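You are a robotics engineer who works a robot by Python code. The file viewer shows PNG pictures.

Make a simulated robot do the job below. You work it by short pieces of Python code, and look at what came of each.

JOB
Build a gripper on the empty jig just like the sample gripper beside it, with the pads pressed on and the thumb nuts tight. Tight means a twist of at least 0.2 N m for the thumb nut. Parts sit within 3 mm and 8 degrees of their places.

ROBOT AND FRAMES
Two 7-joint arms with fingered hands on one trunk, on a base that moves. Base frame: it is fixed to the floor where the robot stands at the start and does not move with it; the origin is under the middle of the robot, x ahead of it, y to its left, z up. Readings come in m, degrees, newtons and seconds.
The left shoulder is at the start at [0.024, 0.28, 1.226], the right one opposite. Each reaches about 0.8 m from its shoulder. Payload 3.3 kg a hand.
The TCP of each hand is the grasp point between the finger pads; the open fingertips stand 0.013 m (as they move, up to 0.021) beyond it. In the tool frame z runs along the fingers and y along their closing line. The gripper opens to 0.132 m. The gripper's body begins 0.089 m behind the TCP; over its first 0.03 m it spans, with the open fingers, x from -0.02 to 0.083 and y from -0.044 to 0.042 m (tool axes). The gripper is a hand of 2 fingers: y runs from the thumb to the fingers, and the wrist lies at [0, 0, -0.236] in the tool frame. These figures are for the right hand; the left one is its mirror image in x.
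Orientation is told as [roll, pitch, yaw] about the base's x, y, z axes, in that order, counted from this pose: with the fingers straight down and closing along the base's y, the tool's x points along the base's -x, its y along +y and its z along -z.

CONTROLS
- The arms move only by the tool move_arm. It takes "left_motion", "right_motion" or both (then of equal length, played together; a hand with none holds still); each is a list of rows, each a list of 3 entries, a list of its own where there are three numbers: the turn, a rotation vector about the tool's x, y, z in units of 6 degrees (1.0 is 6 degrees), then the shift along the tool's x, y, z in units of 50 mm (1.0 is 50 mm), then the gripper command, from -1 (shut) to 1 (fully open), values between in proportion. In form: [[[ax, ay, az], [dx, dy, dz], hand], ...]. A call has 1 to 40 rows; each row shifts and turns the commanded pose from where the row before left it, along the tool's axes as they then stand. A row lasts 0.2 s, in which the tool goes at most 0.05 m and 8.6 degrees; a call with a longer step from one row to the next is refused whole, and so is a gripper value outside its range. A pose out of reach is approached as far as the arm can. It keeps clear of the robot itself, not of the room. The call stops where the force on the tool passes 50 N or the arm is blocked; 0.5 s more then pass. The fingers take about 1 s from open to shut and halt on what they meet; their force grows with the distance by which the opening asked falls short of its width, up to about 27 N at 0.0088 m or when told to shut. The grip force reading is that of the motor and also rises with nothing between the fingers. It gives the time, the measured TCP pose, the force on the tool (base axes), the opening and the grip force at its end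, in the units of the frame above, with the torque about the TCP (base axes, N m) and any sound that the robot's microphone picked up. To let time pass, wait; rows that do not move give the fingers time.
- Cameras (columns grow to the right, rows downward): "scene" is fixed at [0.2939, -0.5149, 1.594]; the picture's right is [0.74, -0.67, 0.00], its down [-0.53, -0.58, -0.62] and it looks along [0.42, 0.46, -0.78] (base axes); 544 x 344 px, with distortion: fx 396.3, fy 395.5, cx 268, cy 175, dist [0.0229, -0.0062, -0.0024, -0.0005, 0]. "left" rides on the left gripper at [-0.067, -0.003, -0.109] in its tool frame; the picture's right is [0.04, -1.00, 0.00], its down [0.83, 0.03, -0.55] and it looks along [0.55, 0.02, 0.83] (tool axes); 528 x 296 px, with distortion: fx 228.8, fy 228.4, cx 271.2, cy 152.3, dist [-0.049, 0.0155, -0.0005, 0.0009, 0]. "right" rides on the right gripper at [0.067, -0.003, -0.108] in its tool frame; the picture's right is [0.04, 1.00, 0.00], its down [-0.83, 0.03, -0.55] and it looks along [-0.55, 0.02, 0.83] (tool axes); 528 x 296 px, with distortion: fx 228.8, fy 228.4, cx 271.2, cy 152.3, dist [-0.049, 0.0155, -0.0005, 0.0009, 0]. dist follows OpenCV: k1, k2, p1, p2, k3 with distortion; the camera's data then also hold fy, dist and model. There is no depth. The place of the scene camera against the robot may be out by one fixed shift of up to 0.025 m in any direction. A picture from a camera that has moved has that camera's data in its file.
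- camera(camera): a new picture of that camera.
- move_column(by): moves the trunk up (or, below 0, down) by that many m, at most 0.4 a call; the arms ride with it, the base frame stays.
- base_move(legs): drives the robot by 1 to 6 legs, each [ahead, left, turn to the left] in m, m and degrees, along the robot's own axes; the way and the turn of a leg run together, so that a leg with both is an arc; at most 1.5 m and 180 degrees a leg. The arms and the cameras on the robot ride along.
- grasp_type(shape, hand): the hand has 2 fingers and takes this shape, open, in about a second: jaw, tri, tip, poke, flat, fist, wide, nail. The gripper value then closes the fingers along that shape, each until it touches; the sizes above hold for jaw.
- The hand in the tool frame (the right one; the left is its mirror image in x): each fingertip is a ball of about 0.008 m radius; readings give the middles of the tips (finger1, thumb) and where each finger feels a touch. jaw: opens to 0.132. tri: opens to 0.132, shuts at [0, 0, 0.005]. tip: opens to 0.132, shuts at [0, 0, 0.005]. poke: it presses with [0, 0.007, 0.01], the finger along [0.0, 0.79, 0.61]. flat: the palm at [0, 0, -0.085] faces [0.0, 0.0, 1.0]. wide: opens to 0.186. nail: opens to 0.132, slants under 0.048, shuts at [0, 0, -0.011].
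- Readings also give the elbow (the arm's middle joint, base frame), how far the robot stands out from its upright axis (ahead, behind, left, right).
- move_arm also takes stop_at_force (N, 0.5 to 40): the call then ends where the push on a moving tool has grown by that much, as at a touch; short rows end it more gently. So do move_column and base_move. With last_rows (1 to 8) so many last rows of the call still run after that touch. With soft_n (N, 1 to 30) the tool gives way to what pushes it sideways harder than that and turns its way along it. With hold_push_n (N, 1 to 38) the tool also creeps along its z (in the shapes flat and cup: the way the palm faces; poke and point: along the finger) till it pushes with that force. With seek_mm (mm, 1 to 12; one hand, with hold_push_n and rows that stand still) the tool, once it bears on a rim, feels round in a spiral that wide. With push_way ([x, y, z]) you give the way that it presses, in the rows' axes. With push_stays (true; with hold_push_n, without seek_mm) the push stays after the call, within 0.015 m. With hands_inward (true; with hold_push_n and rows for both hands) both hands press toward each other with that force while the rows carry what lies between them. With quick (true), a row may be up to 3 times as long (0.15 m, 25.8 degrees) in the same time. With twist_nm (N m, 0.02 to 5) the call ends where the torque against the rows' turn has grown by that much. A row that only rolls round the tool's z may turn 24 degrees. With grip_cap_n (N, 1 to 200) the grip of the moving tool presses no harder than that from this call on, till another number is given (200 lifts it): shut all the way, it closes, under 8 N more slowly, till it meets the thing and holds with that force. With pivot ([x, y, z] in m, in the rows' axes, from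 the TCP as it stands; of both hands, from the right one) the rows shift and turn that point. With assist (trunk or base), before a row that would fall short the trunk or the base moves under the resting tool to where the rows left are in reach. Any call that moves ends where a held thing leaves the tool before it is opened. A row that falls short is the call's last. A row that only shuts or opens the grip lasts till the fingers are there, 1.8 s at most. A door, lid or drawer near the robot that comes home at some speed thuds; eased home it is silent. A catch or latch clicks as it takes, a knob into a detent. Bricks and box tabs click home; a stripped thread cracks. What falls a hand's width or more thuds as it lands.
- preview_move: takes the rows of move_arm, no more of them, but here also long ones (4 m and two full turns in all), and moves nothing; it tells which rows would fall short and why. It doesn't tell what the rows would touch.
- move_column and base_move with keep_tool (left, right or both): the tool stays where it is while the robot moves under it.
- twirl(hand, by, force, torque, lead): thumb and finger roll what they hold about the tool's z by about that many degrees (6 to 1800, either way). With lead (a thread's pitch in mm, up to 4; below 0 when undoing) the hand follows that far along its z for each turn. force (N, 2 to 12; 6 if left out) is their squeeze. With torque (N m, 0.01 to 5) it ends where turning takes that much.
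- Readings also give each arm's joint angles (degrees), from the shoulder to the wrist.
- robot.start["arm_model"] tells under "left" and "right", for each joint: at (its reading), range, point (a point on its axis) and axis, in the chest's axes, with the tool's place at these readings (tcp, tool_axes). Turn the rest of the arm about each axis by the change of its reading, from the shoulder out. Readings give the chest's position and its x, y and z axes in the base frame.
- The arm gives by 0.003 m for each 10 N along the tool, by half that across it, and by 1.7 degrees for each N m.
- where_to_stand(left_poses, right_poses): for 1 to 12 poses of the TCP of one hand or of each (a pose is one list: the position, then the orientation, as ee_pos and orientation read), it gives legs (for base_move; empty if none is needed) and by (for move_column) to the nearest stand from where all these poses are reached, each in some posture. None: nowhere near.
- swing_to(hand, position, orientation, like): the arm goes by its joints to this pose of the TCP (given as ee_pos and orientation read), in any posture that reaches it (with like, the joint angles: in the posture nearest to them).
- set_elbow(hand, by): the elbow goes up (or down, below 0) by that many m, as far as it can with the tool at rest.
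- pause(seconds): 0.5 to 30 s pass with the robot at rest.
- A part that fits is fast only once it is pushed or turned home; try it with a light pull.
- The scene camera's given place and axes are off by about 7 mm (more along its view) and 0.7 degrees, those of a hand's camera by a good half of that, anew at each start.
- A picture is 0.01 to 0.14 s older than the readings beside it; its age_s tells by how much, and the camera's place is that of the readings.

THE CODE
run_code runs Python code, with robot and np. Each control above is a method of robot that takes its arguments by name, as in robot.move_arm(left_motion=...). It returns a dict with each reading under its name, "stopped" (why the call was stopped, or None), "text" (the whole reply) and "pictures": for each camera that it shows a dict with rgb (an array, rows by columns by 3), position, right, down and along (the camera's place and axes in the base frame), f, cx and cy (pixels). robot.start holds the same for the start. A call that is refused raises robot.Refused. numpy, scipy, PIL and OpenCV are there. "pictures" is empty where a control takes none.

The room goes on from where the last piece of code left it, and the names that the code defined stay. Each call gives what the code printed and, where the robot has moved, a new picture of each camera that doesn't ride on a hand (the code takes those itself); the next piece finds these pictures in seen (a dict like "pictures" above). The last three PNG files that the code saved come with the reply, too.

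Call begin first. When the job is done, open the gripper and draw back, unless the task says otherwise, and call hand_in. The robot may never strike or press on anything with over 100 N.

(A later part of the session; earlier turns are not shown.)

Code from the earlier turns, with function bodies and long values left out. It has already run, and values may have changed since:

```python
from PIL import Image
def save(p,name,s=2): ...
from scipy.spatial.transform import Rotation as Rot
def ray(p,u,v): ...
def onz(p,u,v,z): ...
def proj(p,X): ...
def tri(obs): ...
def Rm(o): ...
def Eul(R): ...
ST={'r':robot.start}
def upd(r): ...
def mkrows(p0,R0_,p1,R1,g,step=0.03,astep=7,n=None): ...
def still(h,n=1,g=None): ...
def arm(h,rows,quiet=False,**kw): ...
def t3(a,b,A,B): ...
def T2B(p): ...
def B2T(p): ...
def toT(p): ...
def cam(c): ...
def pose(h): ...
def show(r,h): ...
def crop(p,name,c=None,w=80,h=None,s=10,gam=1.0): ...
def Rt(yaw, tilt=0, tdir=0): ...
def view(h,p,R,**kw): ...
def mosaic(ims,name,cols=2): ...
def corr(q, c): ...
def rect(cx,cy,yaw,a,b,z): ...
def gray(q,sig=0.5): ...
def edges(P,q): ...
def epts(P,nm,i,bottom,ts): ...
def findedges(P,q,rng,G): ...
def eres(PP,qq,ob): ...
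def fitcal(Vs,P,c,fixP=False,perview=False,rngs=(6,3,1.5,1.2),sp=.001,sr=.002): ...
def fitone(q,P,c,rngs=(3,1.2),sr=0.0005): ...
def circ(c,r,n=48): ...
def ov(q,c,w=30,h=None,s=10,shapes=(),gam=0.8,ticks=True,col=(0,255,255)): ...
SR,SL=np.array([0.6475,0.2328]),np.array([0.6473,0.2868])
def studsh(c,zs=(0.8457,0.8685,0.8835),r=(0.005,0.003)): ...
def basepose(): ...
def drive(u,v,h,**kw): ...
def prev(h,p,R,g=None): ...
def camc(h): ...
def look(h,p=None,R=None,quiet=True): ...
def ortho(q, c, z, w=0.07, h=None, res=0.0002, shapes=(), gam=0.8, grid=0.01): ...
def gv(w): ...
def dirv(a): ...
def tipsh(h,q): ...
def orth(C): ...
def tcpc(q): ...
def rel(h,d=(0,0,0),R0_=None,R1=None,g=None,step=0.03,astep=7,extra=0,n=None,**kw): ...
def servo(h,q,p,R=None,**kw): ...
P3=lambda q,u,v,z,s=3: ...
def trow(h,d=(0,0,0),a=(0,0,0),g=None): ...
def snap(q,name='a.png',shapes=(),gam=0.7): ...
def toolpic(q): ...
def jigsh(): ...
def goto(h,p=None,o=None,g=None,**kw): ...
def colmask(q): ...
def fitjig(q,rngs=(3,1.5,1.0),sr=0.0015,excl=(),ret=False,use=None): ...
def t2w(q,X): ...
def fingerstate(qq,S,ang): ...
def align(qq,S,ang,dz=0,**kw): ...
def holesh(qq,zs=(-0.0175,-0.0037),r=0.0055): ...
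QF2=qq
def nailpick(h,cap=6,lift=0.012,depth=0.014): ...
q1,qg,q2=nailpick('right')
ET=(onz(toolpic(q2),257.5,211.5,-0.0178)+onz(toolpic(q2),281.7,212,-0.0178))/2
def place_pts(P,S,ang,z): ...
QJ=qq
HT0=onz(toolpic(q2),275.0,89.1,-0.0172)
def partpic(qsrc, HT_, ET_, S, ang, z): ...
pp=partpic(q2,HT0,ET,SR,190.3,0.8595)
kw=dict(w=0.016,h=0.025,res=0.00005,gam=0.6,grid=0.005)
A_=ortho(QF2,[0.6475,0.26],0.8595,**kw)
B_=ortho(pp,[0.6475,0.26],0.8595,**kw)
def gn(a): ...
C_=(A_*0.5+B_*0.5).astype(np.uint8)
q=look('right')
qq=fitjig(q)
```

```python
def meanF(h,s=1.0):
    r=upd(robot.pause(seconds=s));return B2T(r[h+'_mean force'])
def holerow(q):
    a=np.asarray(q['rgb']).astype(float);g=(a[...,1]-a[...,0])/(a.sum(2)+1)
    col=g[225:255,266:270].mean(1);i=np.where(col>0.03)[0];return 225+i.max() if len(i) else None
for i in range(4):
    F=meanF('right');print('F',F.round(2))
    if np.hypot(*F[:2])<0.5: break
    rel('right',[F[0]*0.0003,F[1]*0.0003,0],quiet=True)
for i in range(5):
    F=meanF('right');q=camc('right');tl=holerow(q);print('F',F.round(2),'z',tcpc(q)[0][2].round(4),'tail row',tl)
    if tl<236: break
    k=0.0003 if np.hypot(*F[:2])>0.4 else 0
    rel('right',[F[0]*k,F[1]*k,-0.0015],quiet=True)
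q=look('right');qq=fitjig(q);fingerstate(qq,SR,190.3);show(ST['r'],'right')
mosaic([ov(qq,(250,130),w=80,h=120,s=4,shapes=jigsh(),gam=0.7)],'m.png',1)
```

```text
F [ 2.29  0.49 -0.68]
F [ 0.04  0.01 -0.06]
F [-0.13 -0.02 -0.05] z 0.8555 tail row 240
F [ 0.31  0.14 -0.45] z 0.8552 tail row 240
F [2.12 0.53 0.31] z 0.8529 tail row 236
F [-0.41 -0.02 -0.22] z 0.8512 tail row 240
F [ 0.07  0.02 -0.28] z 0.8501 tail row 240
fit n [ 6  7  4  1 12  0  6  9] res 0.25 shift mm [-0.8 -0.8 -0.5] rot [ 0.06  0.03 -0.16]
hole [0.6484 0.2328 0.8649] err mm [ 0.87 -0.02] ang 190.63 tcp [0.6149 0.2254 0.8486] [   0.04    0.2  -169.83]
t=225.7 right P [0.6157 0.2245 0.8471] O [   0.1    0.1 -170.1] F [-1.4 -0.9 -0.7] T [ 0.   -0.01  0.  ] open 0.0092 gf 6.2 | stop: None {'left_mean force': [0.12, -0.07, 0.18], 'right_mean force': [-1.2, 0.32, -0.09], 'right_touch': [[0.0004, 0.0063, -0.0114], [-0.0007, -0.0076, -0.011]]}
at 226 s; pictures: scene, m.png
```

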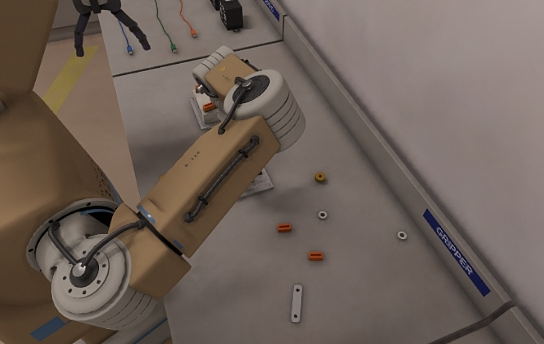

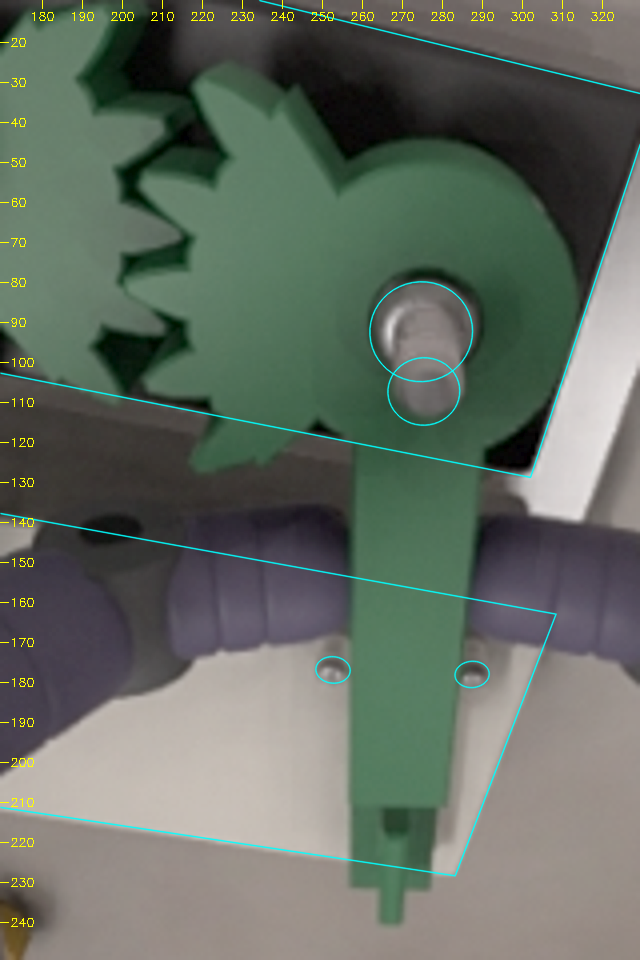

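```python
for i in range(8):
    F=meanF('right');q=camc('right');tl=holerow(q);print('F',F.round(2),'z',tcpc(q)[0][2].round(4),'tail row',tl)
    if tl<235 or F[2]>1.2: break
    k=0.0003 if np.hypot(*F[:2])>0.4 else 0
    rel('right',[F[0]*k,F[1]*k,-0.0013],quiet=True)
q=look('right');qq=fitjig(q);fingerstate(qq,SR,190.3);show(ST['r'],'right')
mosaic([ov(qq,(250,130),w=80,h=120,s=4,shapes=jigsh(),gam=0.7)],'m.png',1)
```

```text
F [-1.29 -0.45  0.03] z 0.8492 tail row 241
F [-1.19  0.21  0.07] z 0.8494 tail row 239
F [ 0.43  0.53 -0.41] z 0.8469 tail row 241
F [ 0.1  -0.06 -0.33] z 0.8439 tail row 241
F [-0.44 -0.33 -0.24] z 0.8449 tail row 241
F [ 0.52 -0.01  0.87] z 0.8426 tail row 241
F [-0.63 -0.62  2.29] z 0.8421 tail row 242
fit n [11  7  1  2 13  0  6  8] res 0.23 shift mm [ 0.2 -1.3 -0.5] rot [ 0.05  0.02 -0.29]
hole [0.6477 0.233  0.8579] err mm [0.2  0.22] ang 190.66 tcp [0.6142 0.2257 0.8416] [   0.02    0.15 -169.8 ]
t=236.2 right P [0.6146 0.2254 0.8412] O [   0.1    0.1 -170.1] F [ 0.2 -1.3  3.2] T [ 0.    0.   -0.01] open 0.0096 gf 5.8 | stop: None {'left_mean force': [0.2, 0.1, 0.05], 'right_mean force': [-0.29, -0.52, 2.36], 'right_touch': [[0.0001, 0.0055, -0.0119], [-0.0003, -0.0079, -0.0118]]}
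at 236 s; pictures: scene, m.png
```

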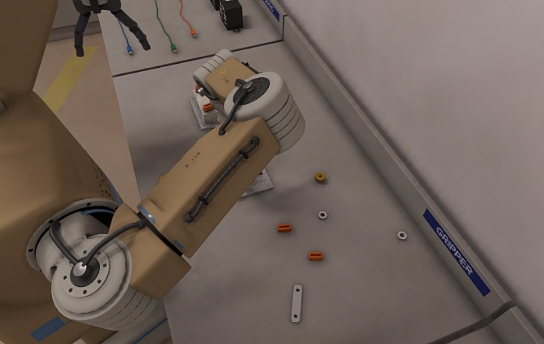

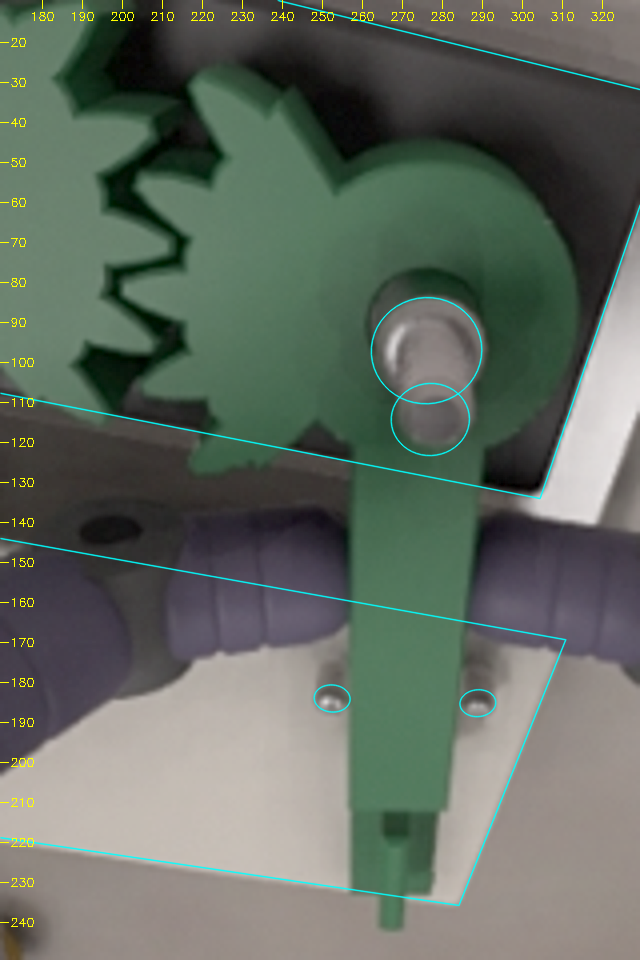

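```python
arm('right',still('right',1,gv(0.016))+still('right',1,gv(0.02))+still('right',2,gv(0.024)))
rel('right',[0,0,0.015],step=0.004,quiet=True)
rel('right',[0,0,0.04],step=0.015,quiet=True)
goto('right',[0.60,0.26,0.90],Rt(180),g=gv(0.13),extra=3,quiet=True)
q=look('right');qq=fitjig(q);snap(qq,'a.png');QB1=qq
q=look('right',[0.545,0.26,0.89],Rt(180));qq=fitjig(q);snap(qq,'b.png');QB2=qq
mosaic([ortho(x,[0.595,0.26],0.8595,w=0.06,h=0.075,res=0.00015) for x in(QB1,QB2)],'m.png')
```

```text
t=237.9 right P [0.615  0.225  0.8404] O [   0.1    0.1 -170.1] F [-0.5 -0.5 -0.2] T [ 0.02  0.01 -0.02] open 0.0225 gf 0.1 | stop: None {'left_mean force': [-0.09, -0.07, -0.01], 'right_mean force': [-0.07, -0.24, 0.61], "right joints allow a turn about the tool's z of": [260.0, -100.0]}
fit n [ 7  0  6  3 14  6 14 10] res 0.16 shift mm [ 1.   0.3 -0.5] rot [ 0.01  0.07 -0.12]
fit n [ 0  0  0  0 14  6 13 14] res 0.14 shift mm [-1.  -0.9 -0.4] rot [-0.  0.  0.]
at 243 s; pictures: scene, a.png, b.png, m.png
```

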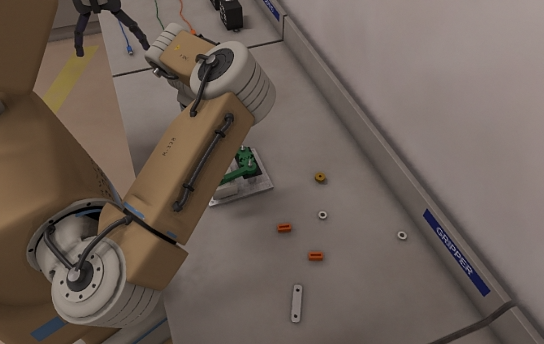

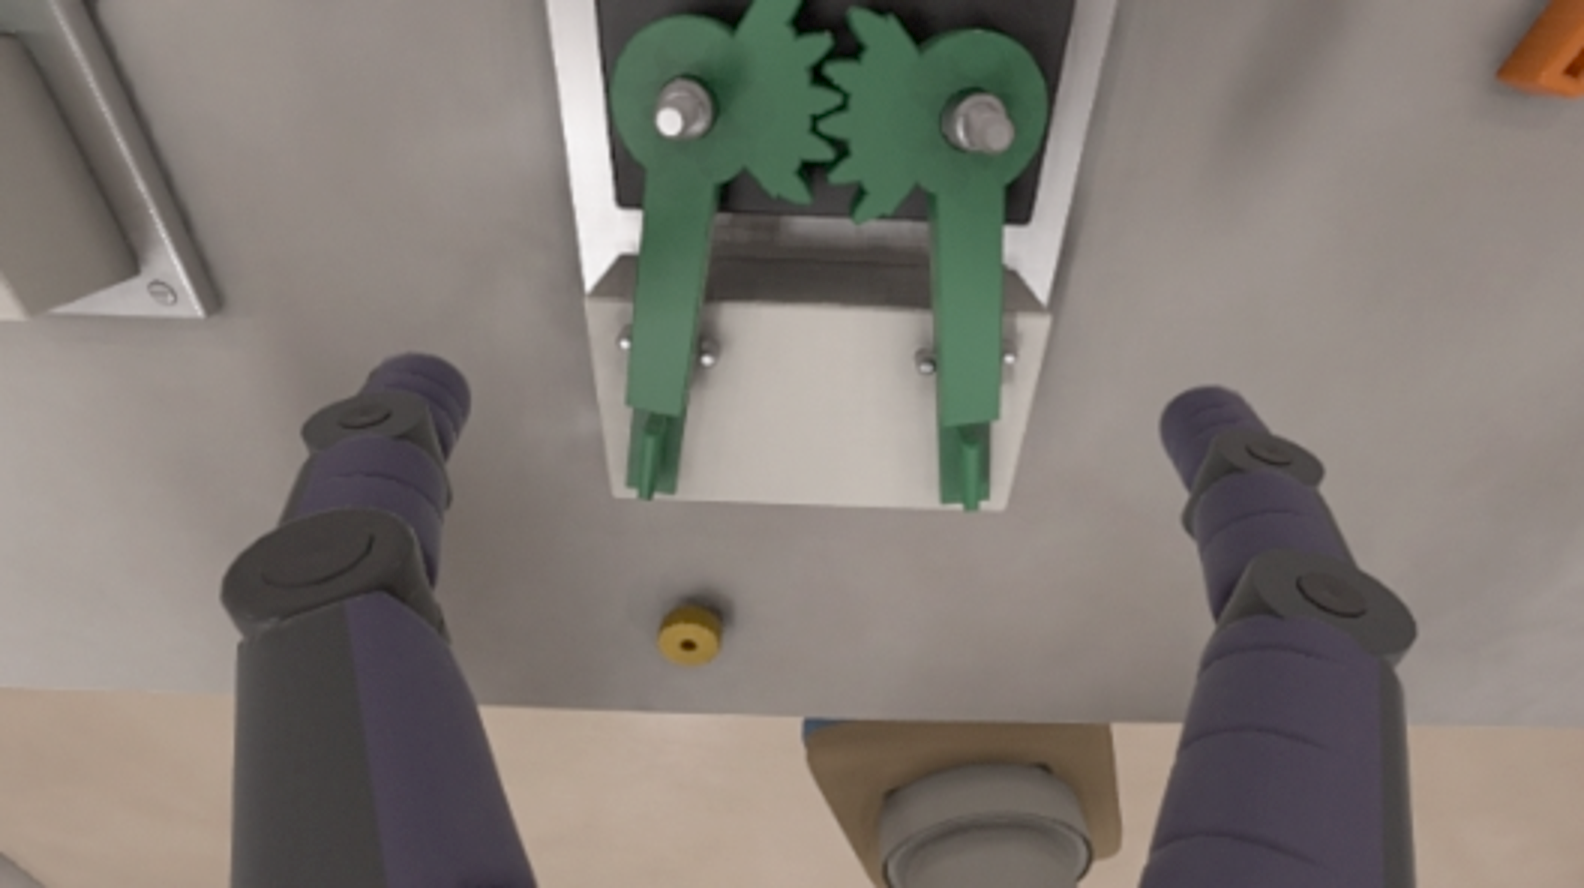

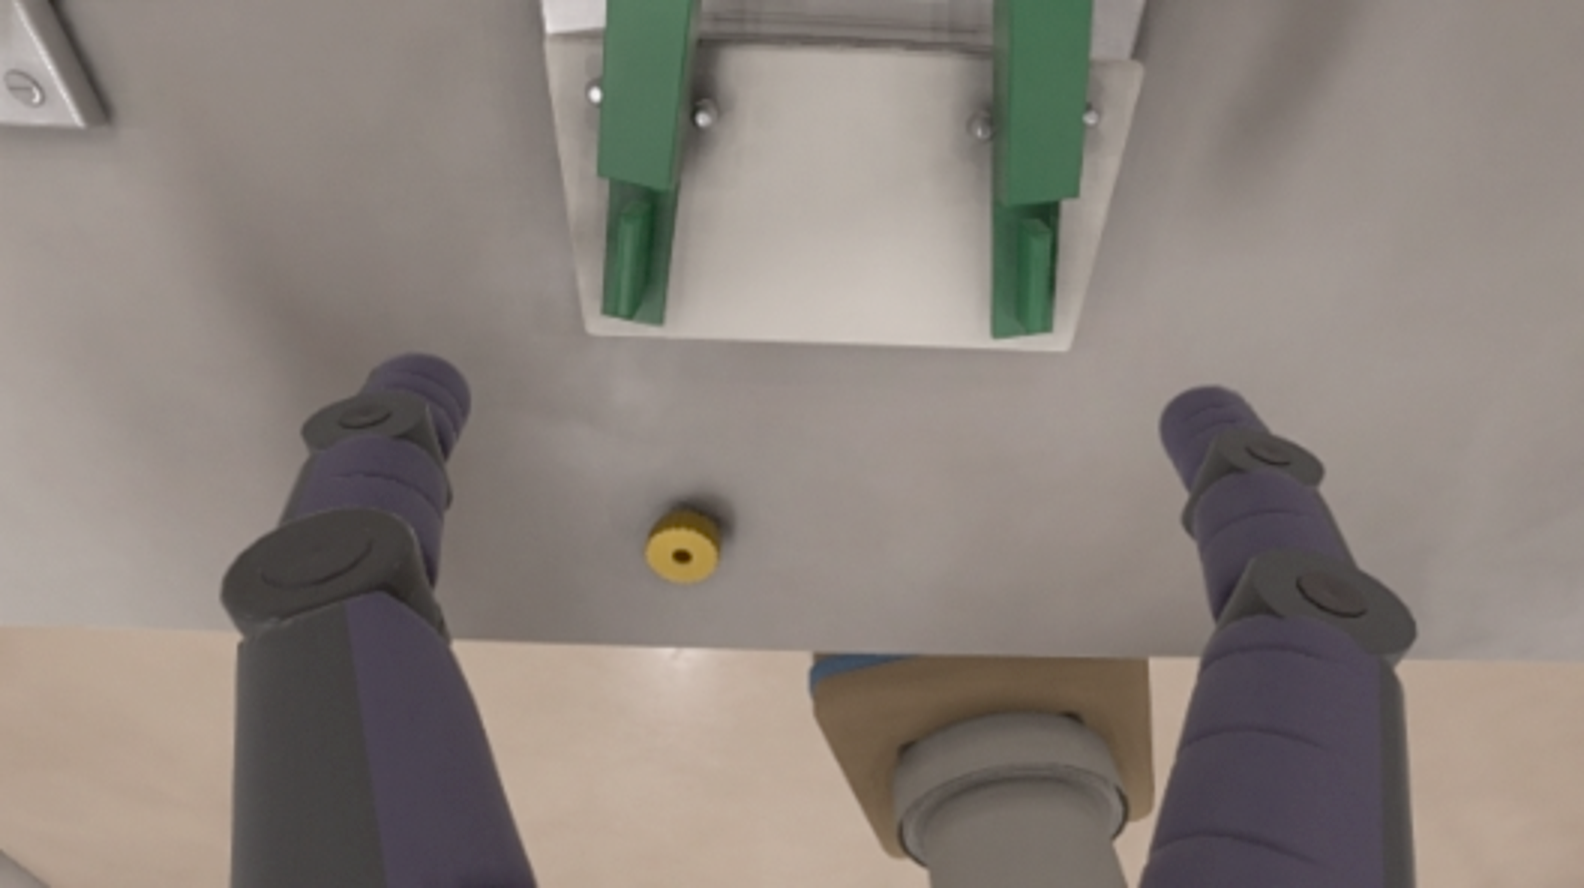

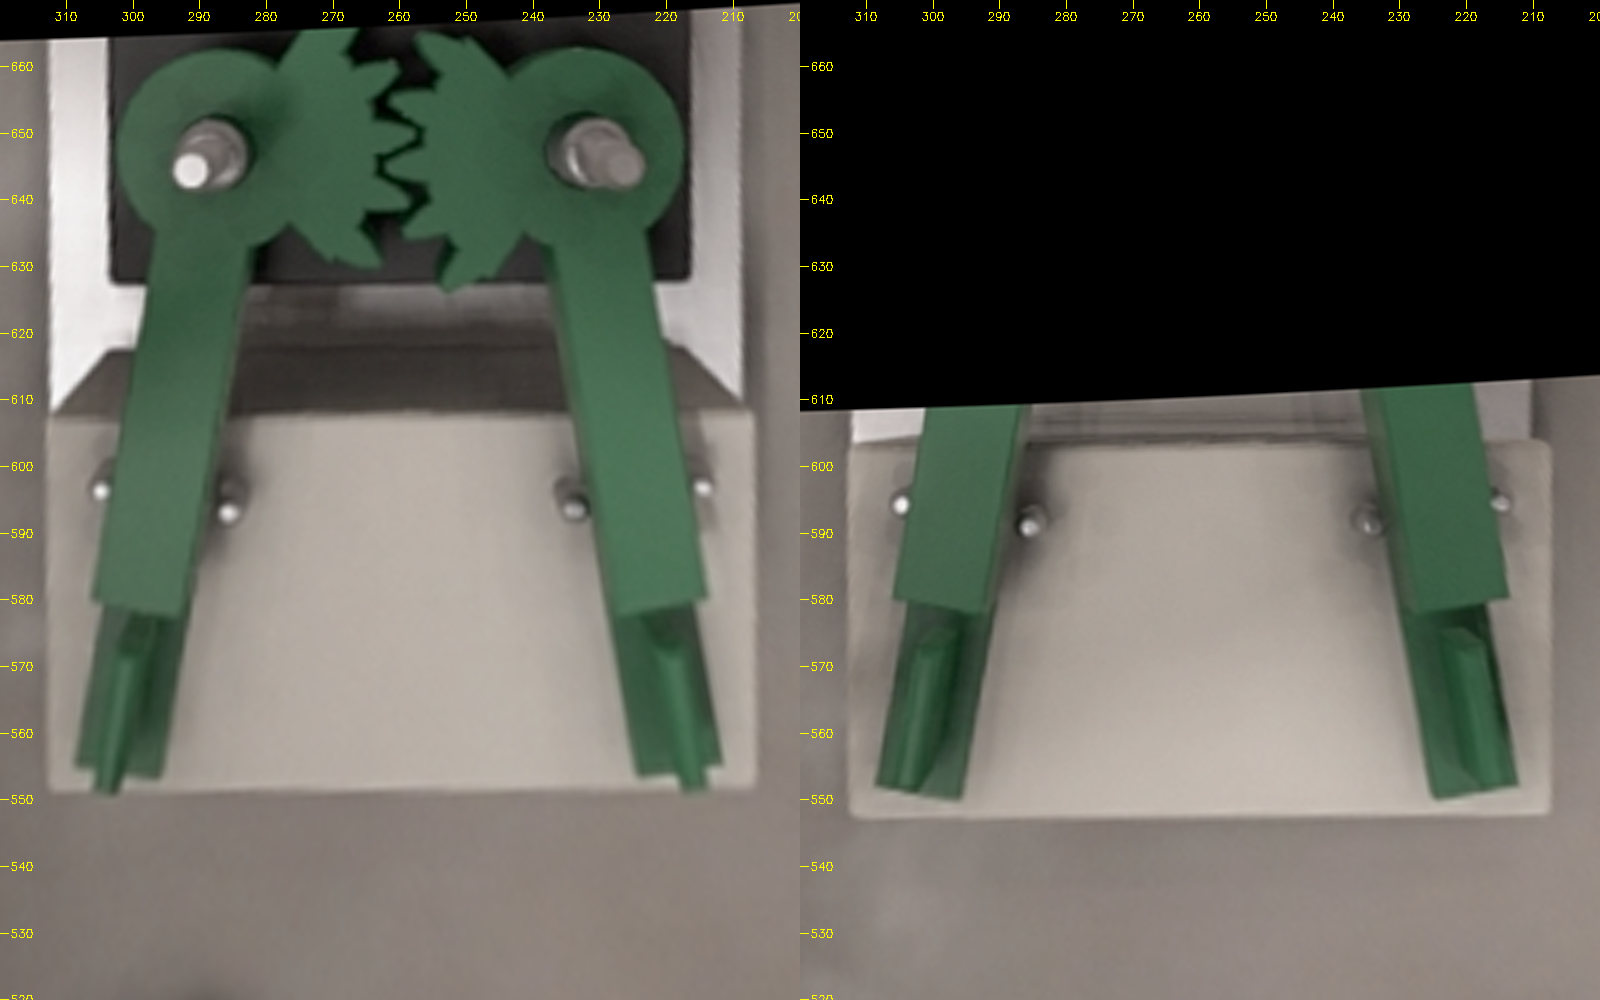

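```python
goto('right',[0.57,0.20,0.91],Rt(135),quiet=True)
q=look('right',[0.57,0.195,0.885],Rt(90,25,90));qq=fitjig(q);QS=qq;snap(qq,'a.png')
def blade(S,ang,z0=0.8485,z1=0.8595,r0=0.0755,r1=0.0975,w=0.002):
    d=dirv(ang);n=dirv(ang+90);o=np.r_[S,0]
    return [np.array([o+d*a+n*b+[0,0,z] for a,b in((r0,-w),(r1,-w),(r1,w),(r0,w),(r0,-w))]) for z in(z0,z1)]
Image.fromarray(ov(qq,[0.565,0.2175,0.855],w=40,h=25,s=18,shapes=blade(SR,190.3),gam=0.6)).save('b.png')
```

```text
fit n [14  2  0  0 13  4  0 10] res 0.25 shift mm [-0.1 -0.9 -0.5] rot [-0.01  0.01 -0.23]
at 247 s; pictures: scene, a.png, b.png
```

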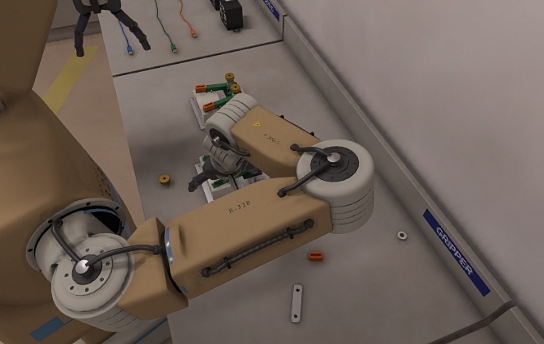

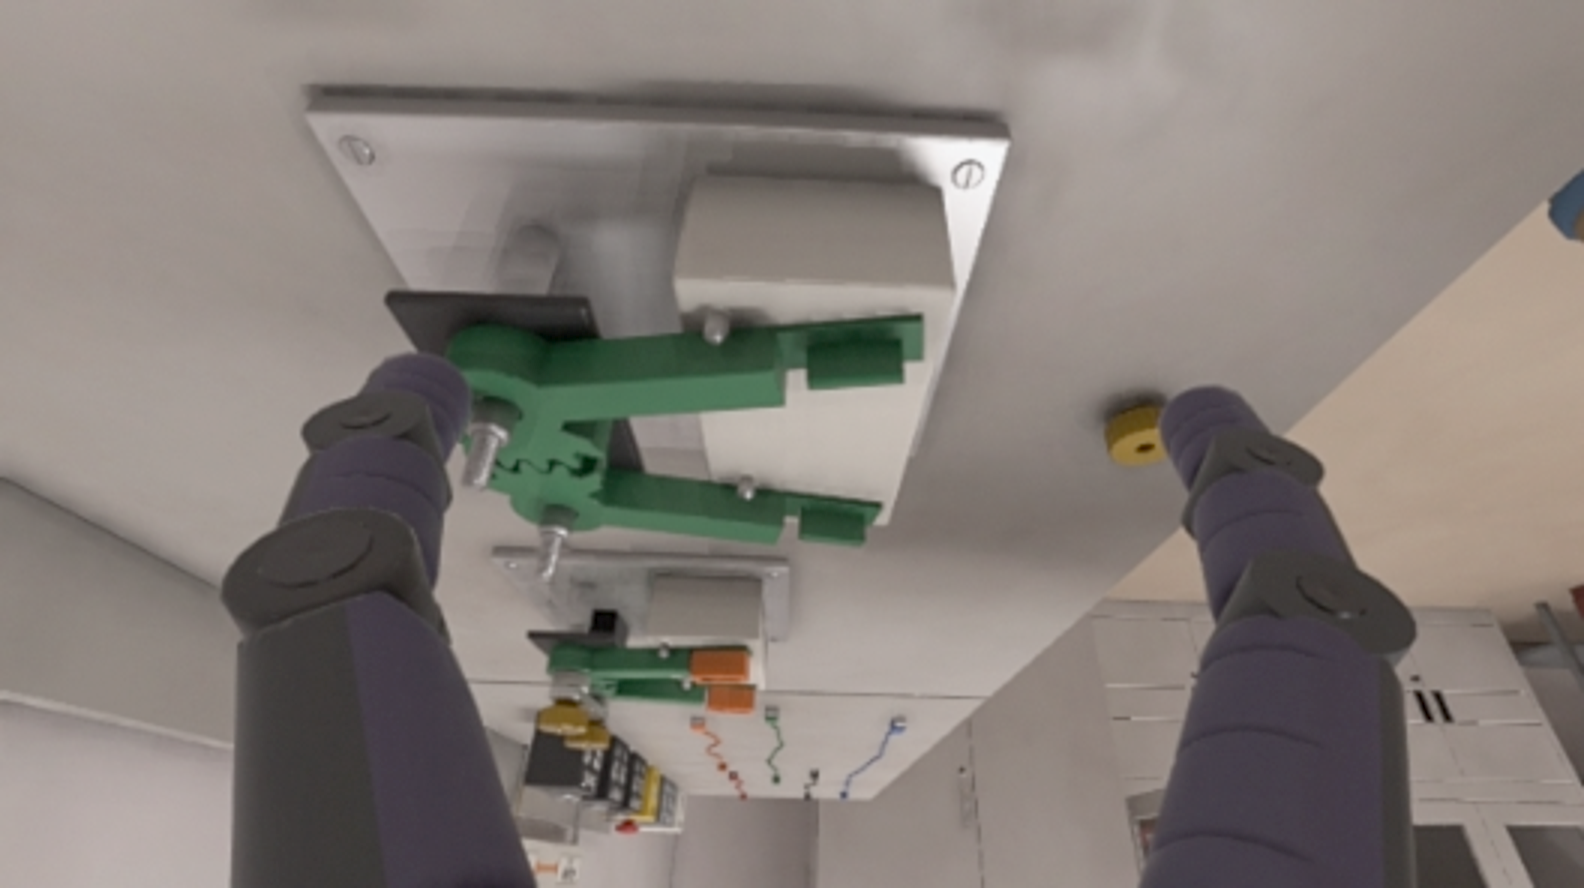

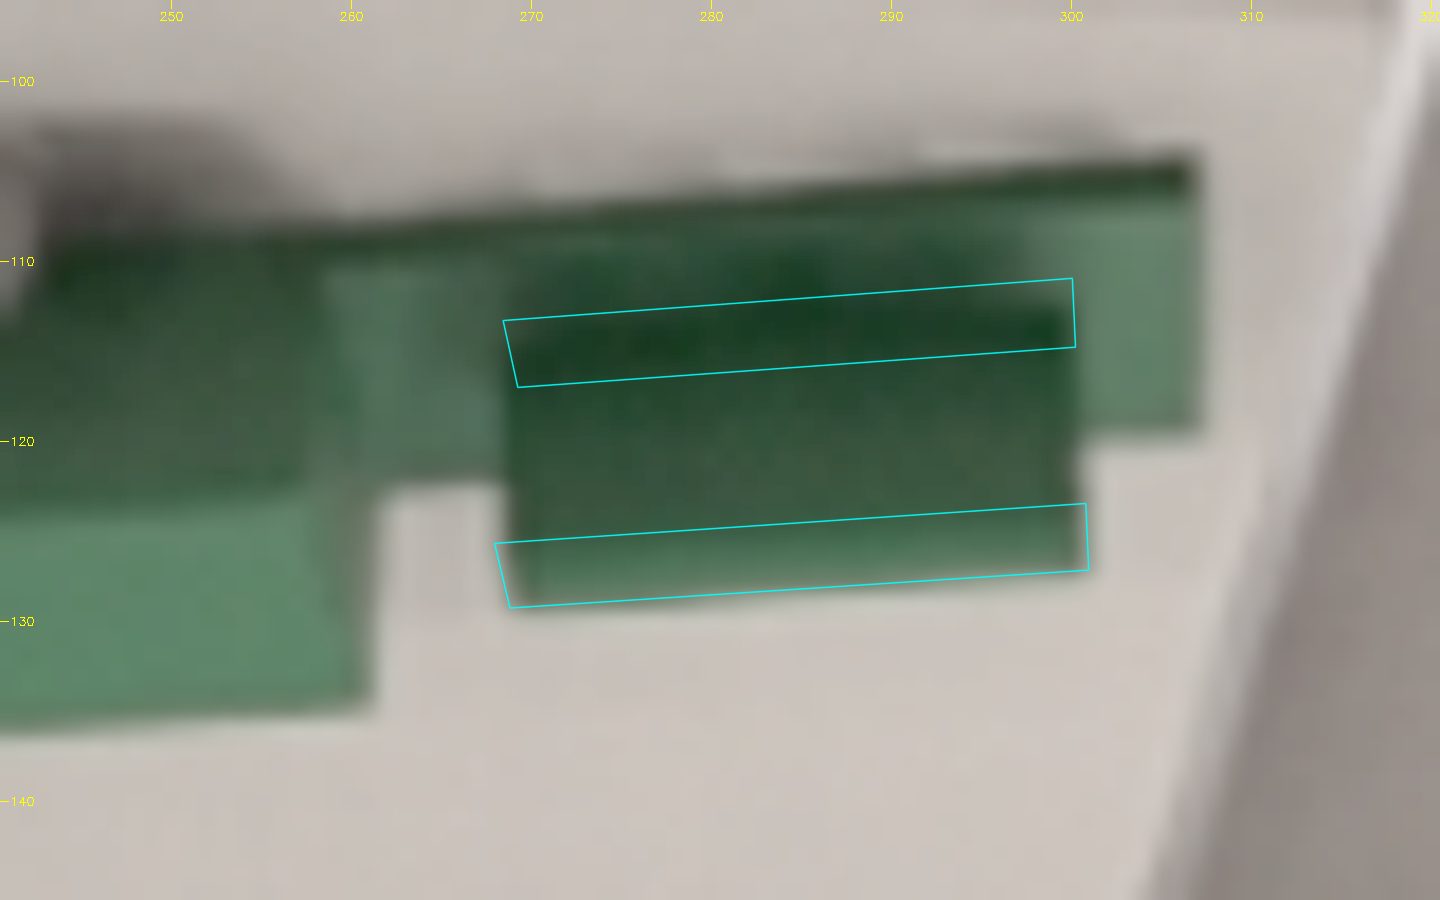

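```python
goto('right',[0.60,0.14,0.92],Rt(100),quiet=True)
Pa=look('right',[0.675,0.07,0.835],Rt(90))
Pb=look('right',[0.675,0.07,0.835],Rt(180))
snap(Pa,'a.png');snap(Pb,'b.png')
mosaic([ortho(x,[0.675,0.07],0.817,w=0.03,h=0.03,res=0.0001,grid=0.005) for x in(Pa,Pb)],'m.png')
```

```text
at 254 s; pictures: scene, a.png, b.png, m.png
```

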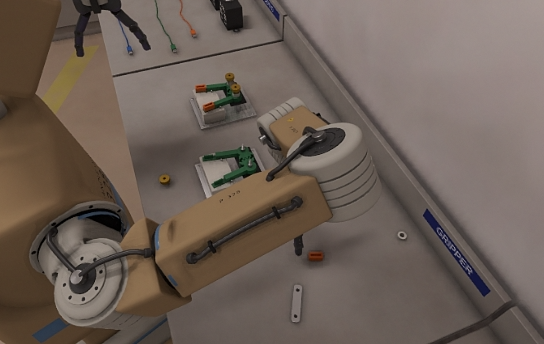

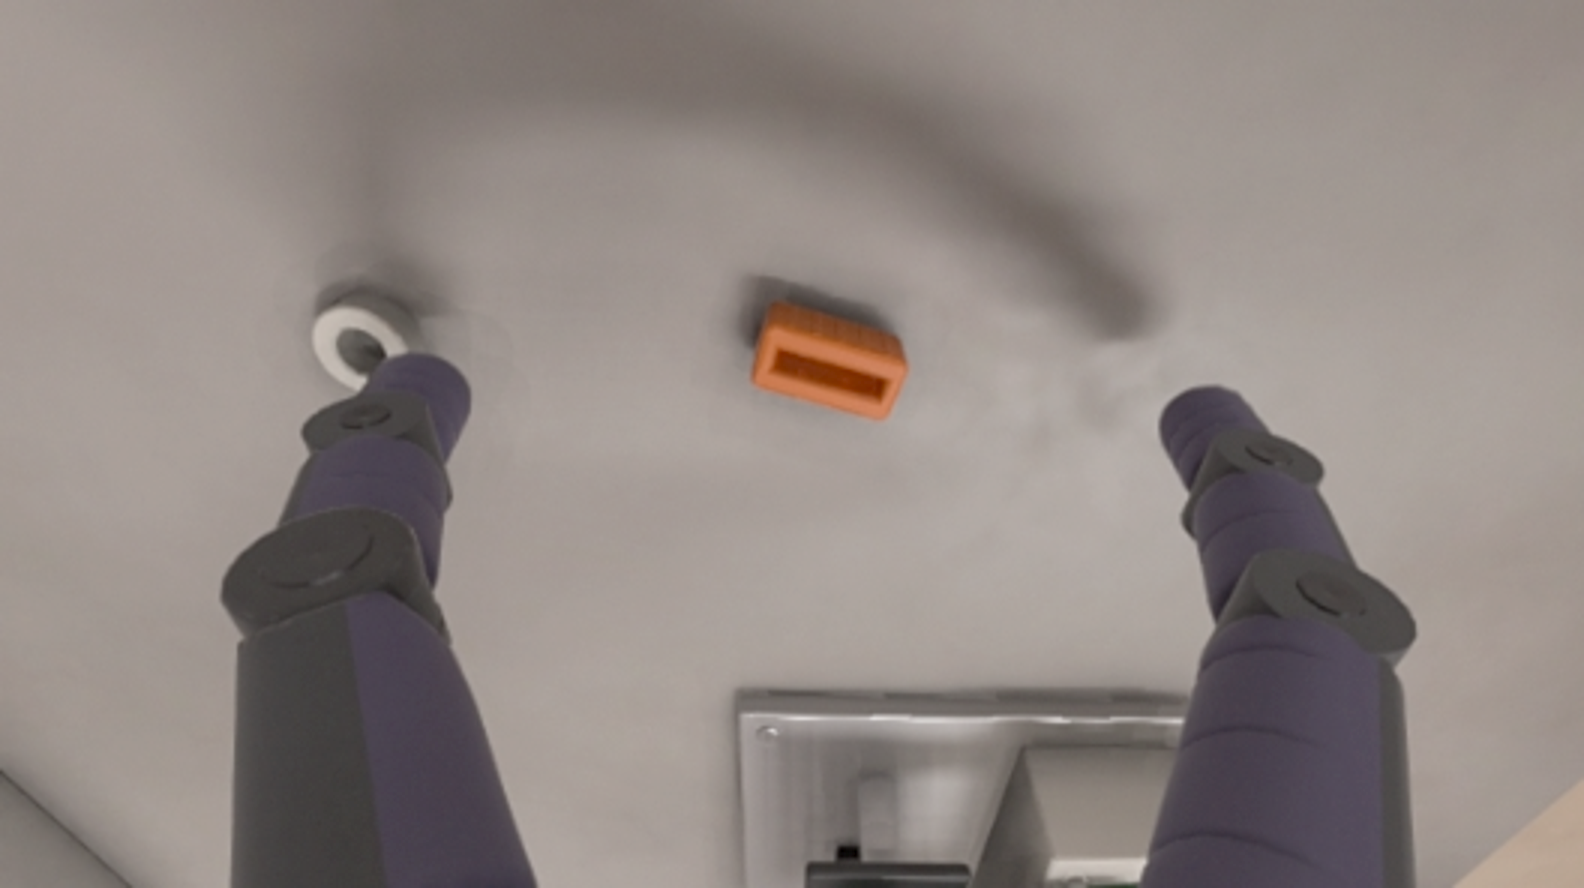

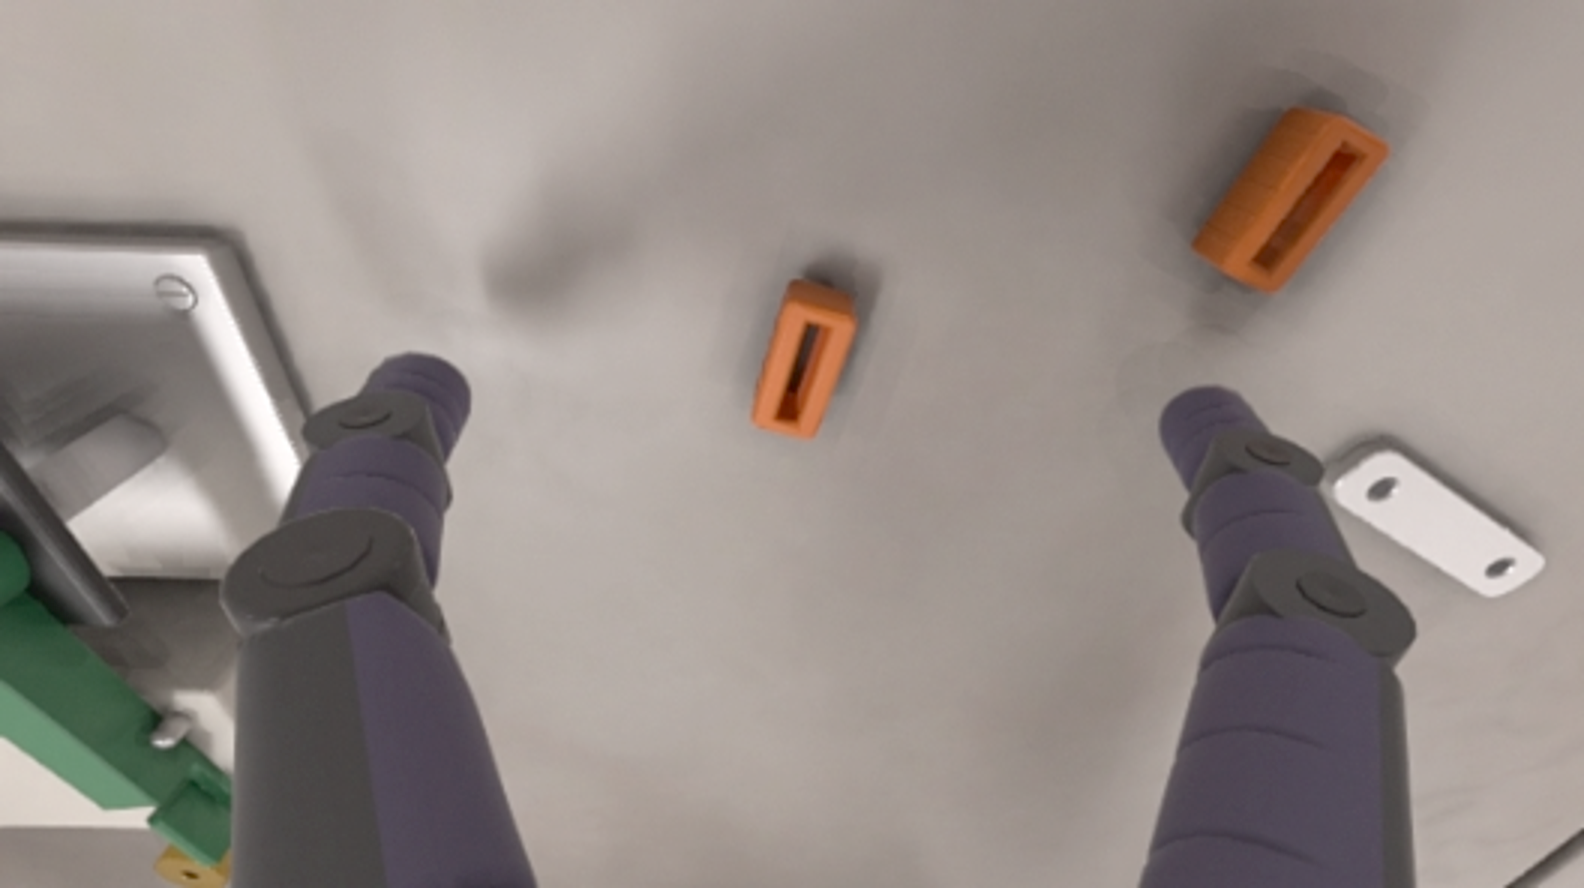

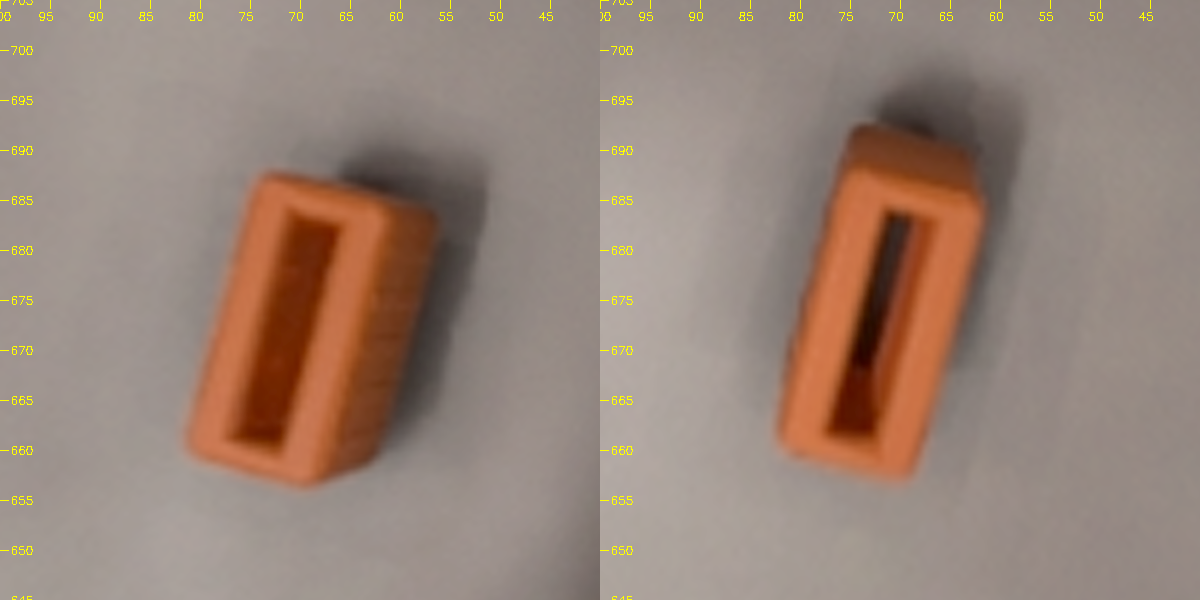

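```python
arm('right',still('right',3,gv(0.026)),quiet=True)
servo('right',Pb,[0.6726,0.0718,0.815],Rt(166),step=0.008,quiet=True)
q=look('right');snap(q,'a.png');print(tcpc(q)[0])
def boxsh(c,ang,a,b,zs):
    d=dirv(ang);n=dirv(ang+90);o=np.r_[c[:2],0]
    return [np.array([o+d*i*a+n*j*b+[0,0,z] for i,j in((-1,-1),(1,-1),(1,1),(-1,1),(-1,-1))]) for z in zs]
p0,R0_=tcpc(q)
Image.fromarray(ortho(q,p0,0.817,w=0.025,h=0.025,res=0.00006,grid=0.005,shapes=boxsh(p0,Eul(R0_)[2],0.0145,0.007,[0.817]))).save('b.png')
```

```text
servo d(mm) [ -0.2   3.9 -21.7]
[0.6734 0.0728 0.8163]
at 259 s; pictures: scene, a.png, b.png
```

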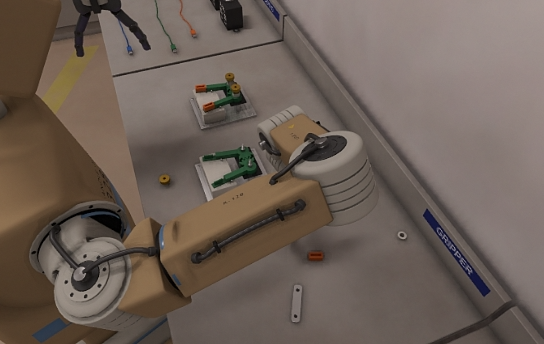

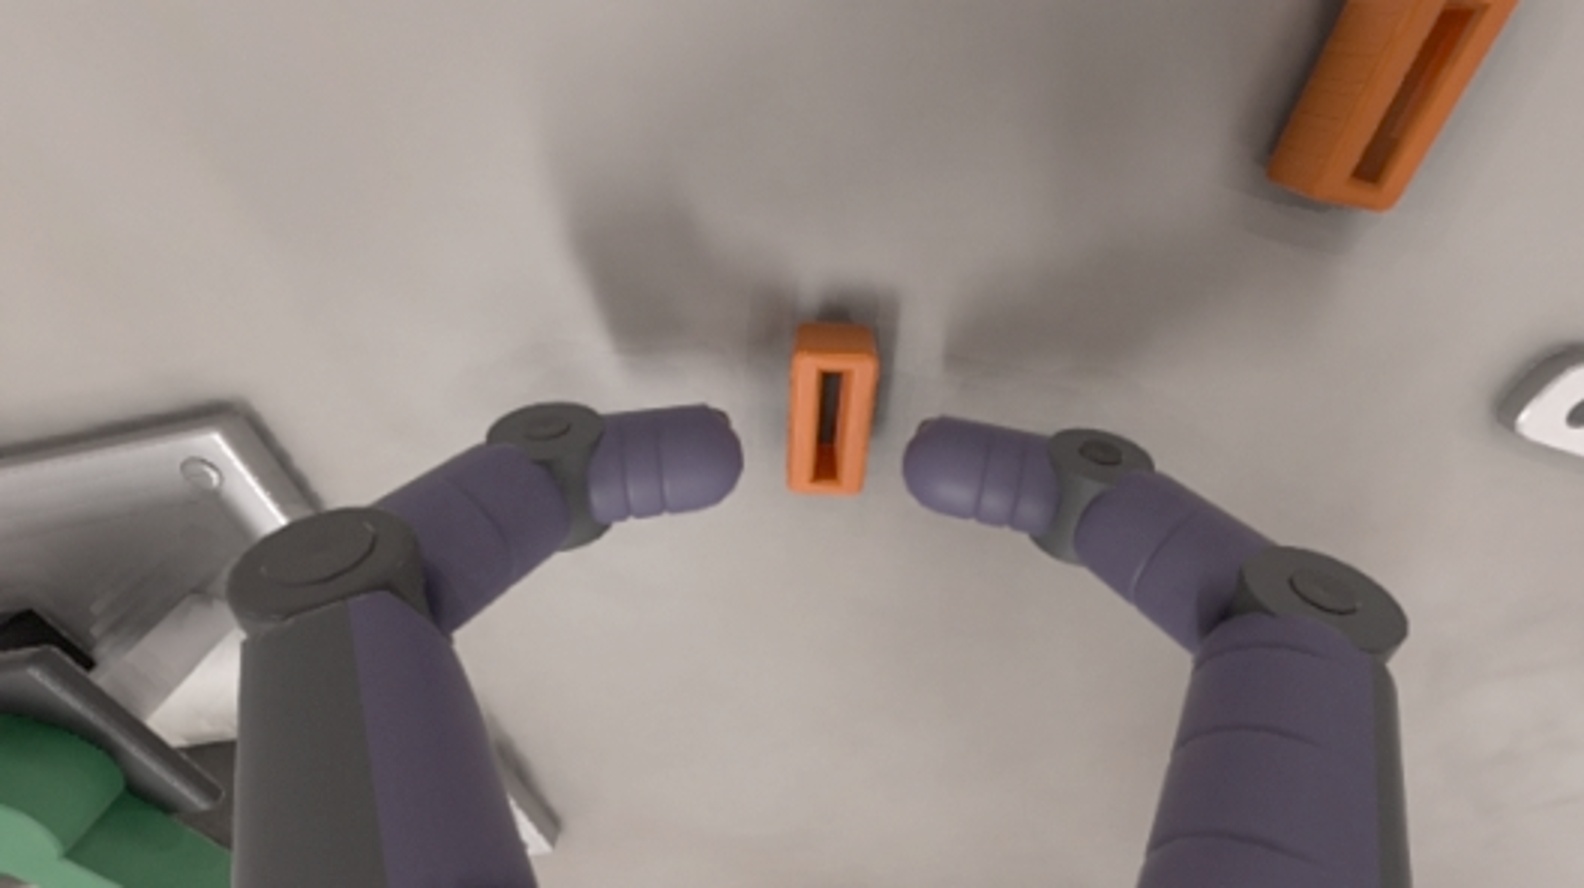

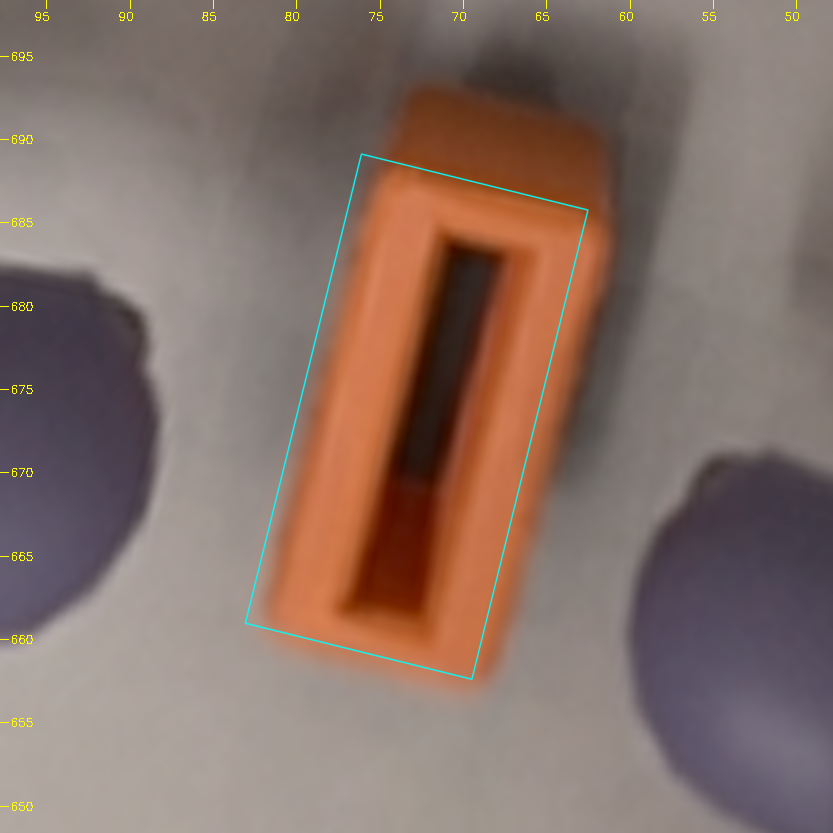

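```python
servo('right',q,[0.6723,0.0712,0.804],Rt(166),step=0.005,quiet=True)
q1,qg,q2=nailpick('right',cap=7)
mosaic([ov(x,(274,150),w=45,h=45,s=6,ticks=True,gam=0.7) for x in(q1,qg,q2)],'m.png',3)
```

```text
servo d(mm) [ -1.1  -1.6 -12.3]
t=261.6 right P [0.6728 0.0711 0.7973] O [  0.    0.1 166.1] F [ 1.1 -0.5  1.4] T [-0.02  0.05  0.  ] open 0.0259 gf 0.1 | stop: stopped in row 7 (right hand): the force on the tool changed by as much as was asked; the commanded pose now lies on the row's line, as far along as the tool got {'right_touch': [[-0.0012, 0.0177, -0.0035], None], "right joints allow a turn about the tool's z of": [240.0, -110.0], 'stopped in row 7 (right hand)': "the force on the tool changed by as much as was asked; the commanded pose now lies on the row's line, as far along as the tool got"}
touch z [0.6704 0.0703 0.7985]
t=263.9 right P [0.6716 0.0697 0.7967] O [ -0.1   0.2 166.1] F [ 0.2 -0.   3.7] T [ 0.02  0.01 -0.04] open 0.0114 gf 6.6 | stop: None {'left_mean force': [-0.05, 0.02, -0.01], 'right_mean force': [0.08, -0.01, 1.87], 'right_touch': [[0.0003, 0.0071, -0.0098], [0.0002, -0.0097, -0.0099]], "right joints allow a turn about the tool's z of": [240.0, -110.0]}
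[[-0.0005, 0.012, -0.011], [0.0004, -0.0146, -0.0118]]
t=265.9 right P [0.6725 0.0705 0.8059] O [  0.    0.1 166.1] F [ 0.6 -0.2 -0.1] T [0.03 0.01 0.  ] open 0.0113 gf 6.5 | stop: None {'left_mean force': [-0.1, -0.04, -0.22], 'right_mean force': [-0.23, 0.13, 0.01], 'right_touch': [[0.0, 0.0068, -0.0106], [0.0005, -0.0078, -0.0122]]}
at 266 s; pictures: scene, m.png
```

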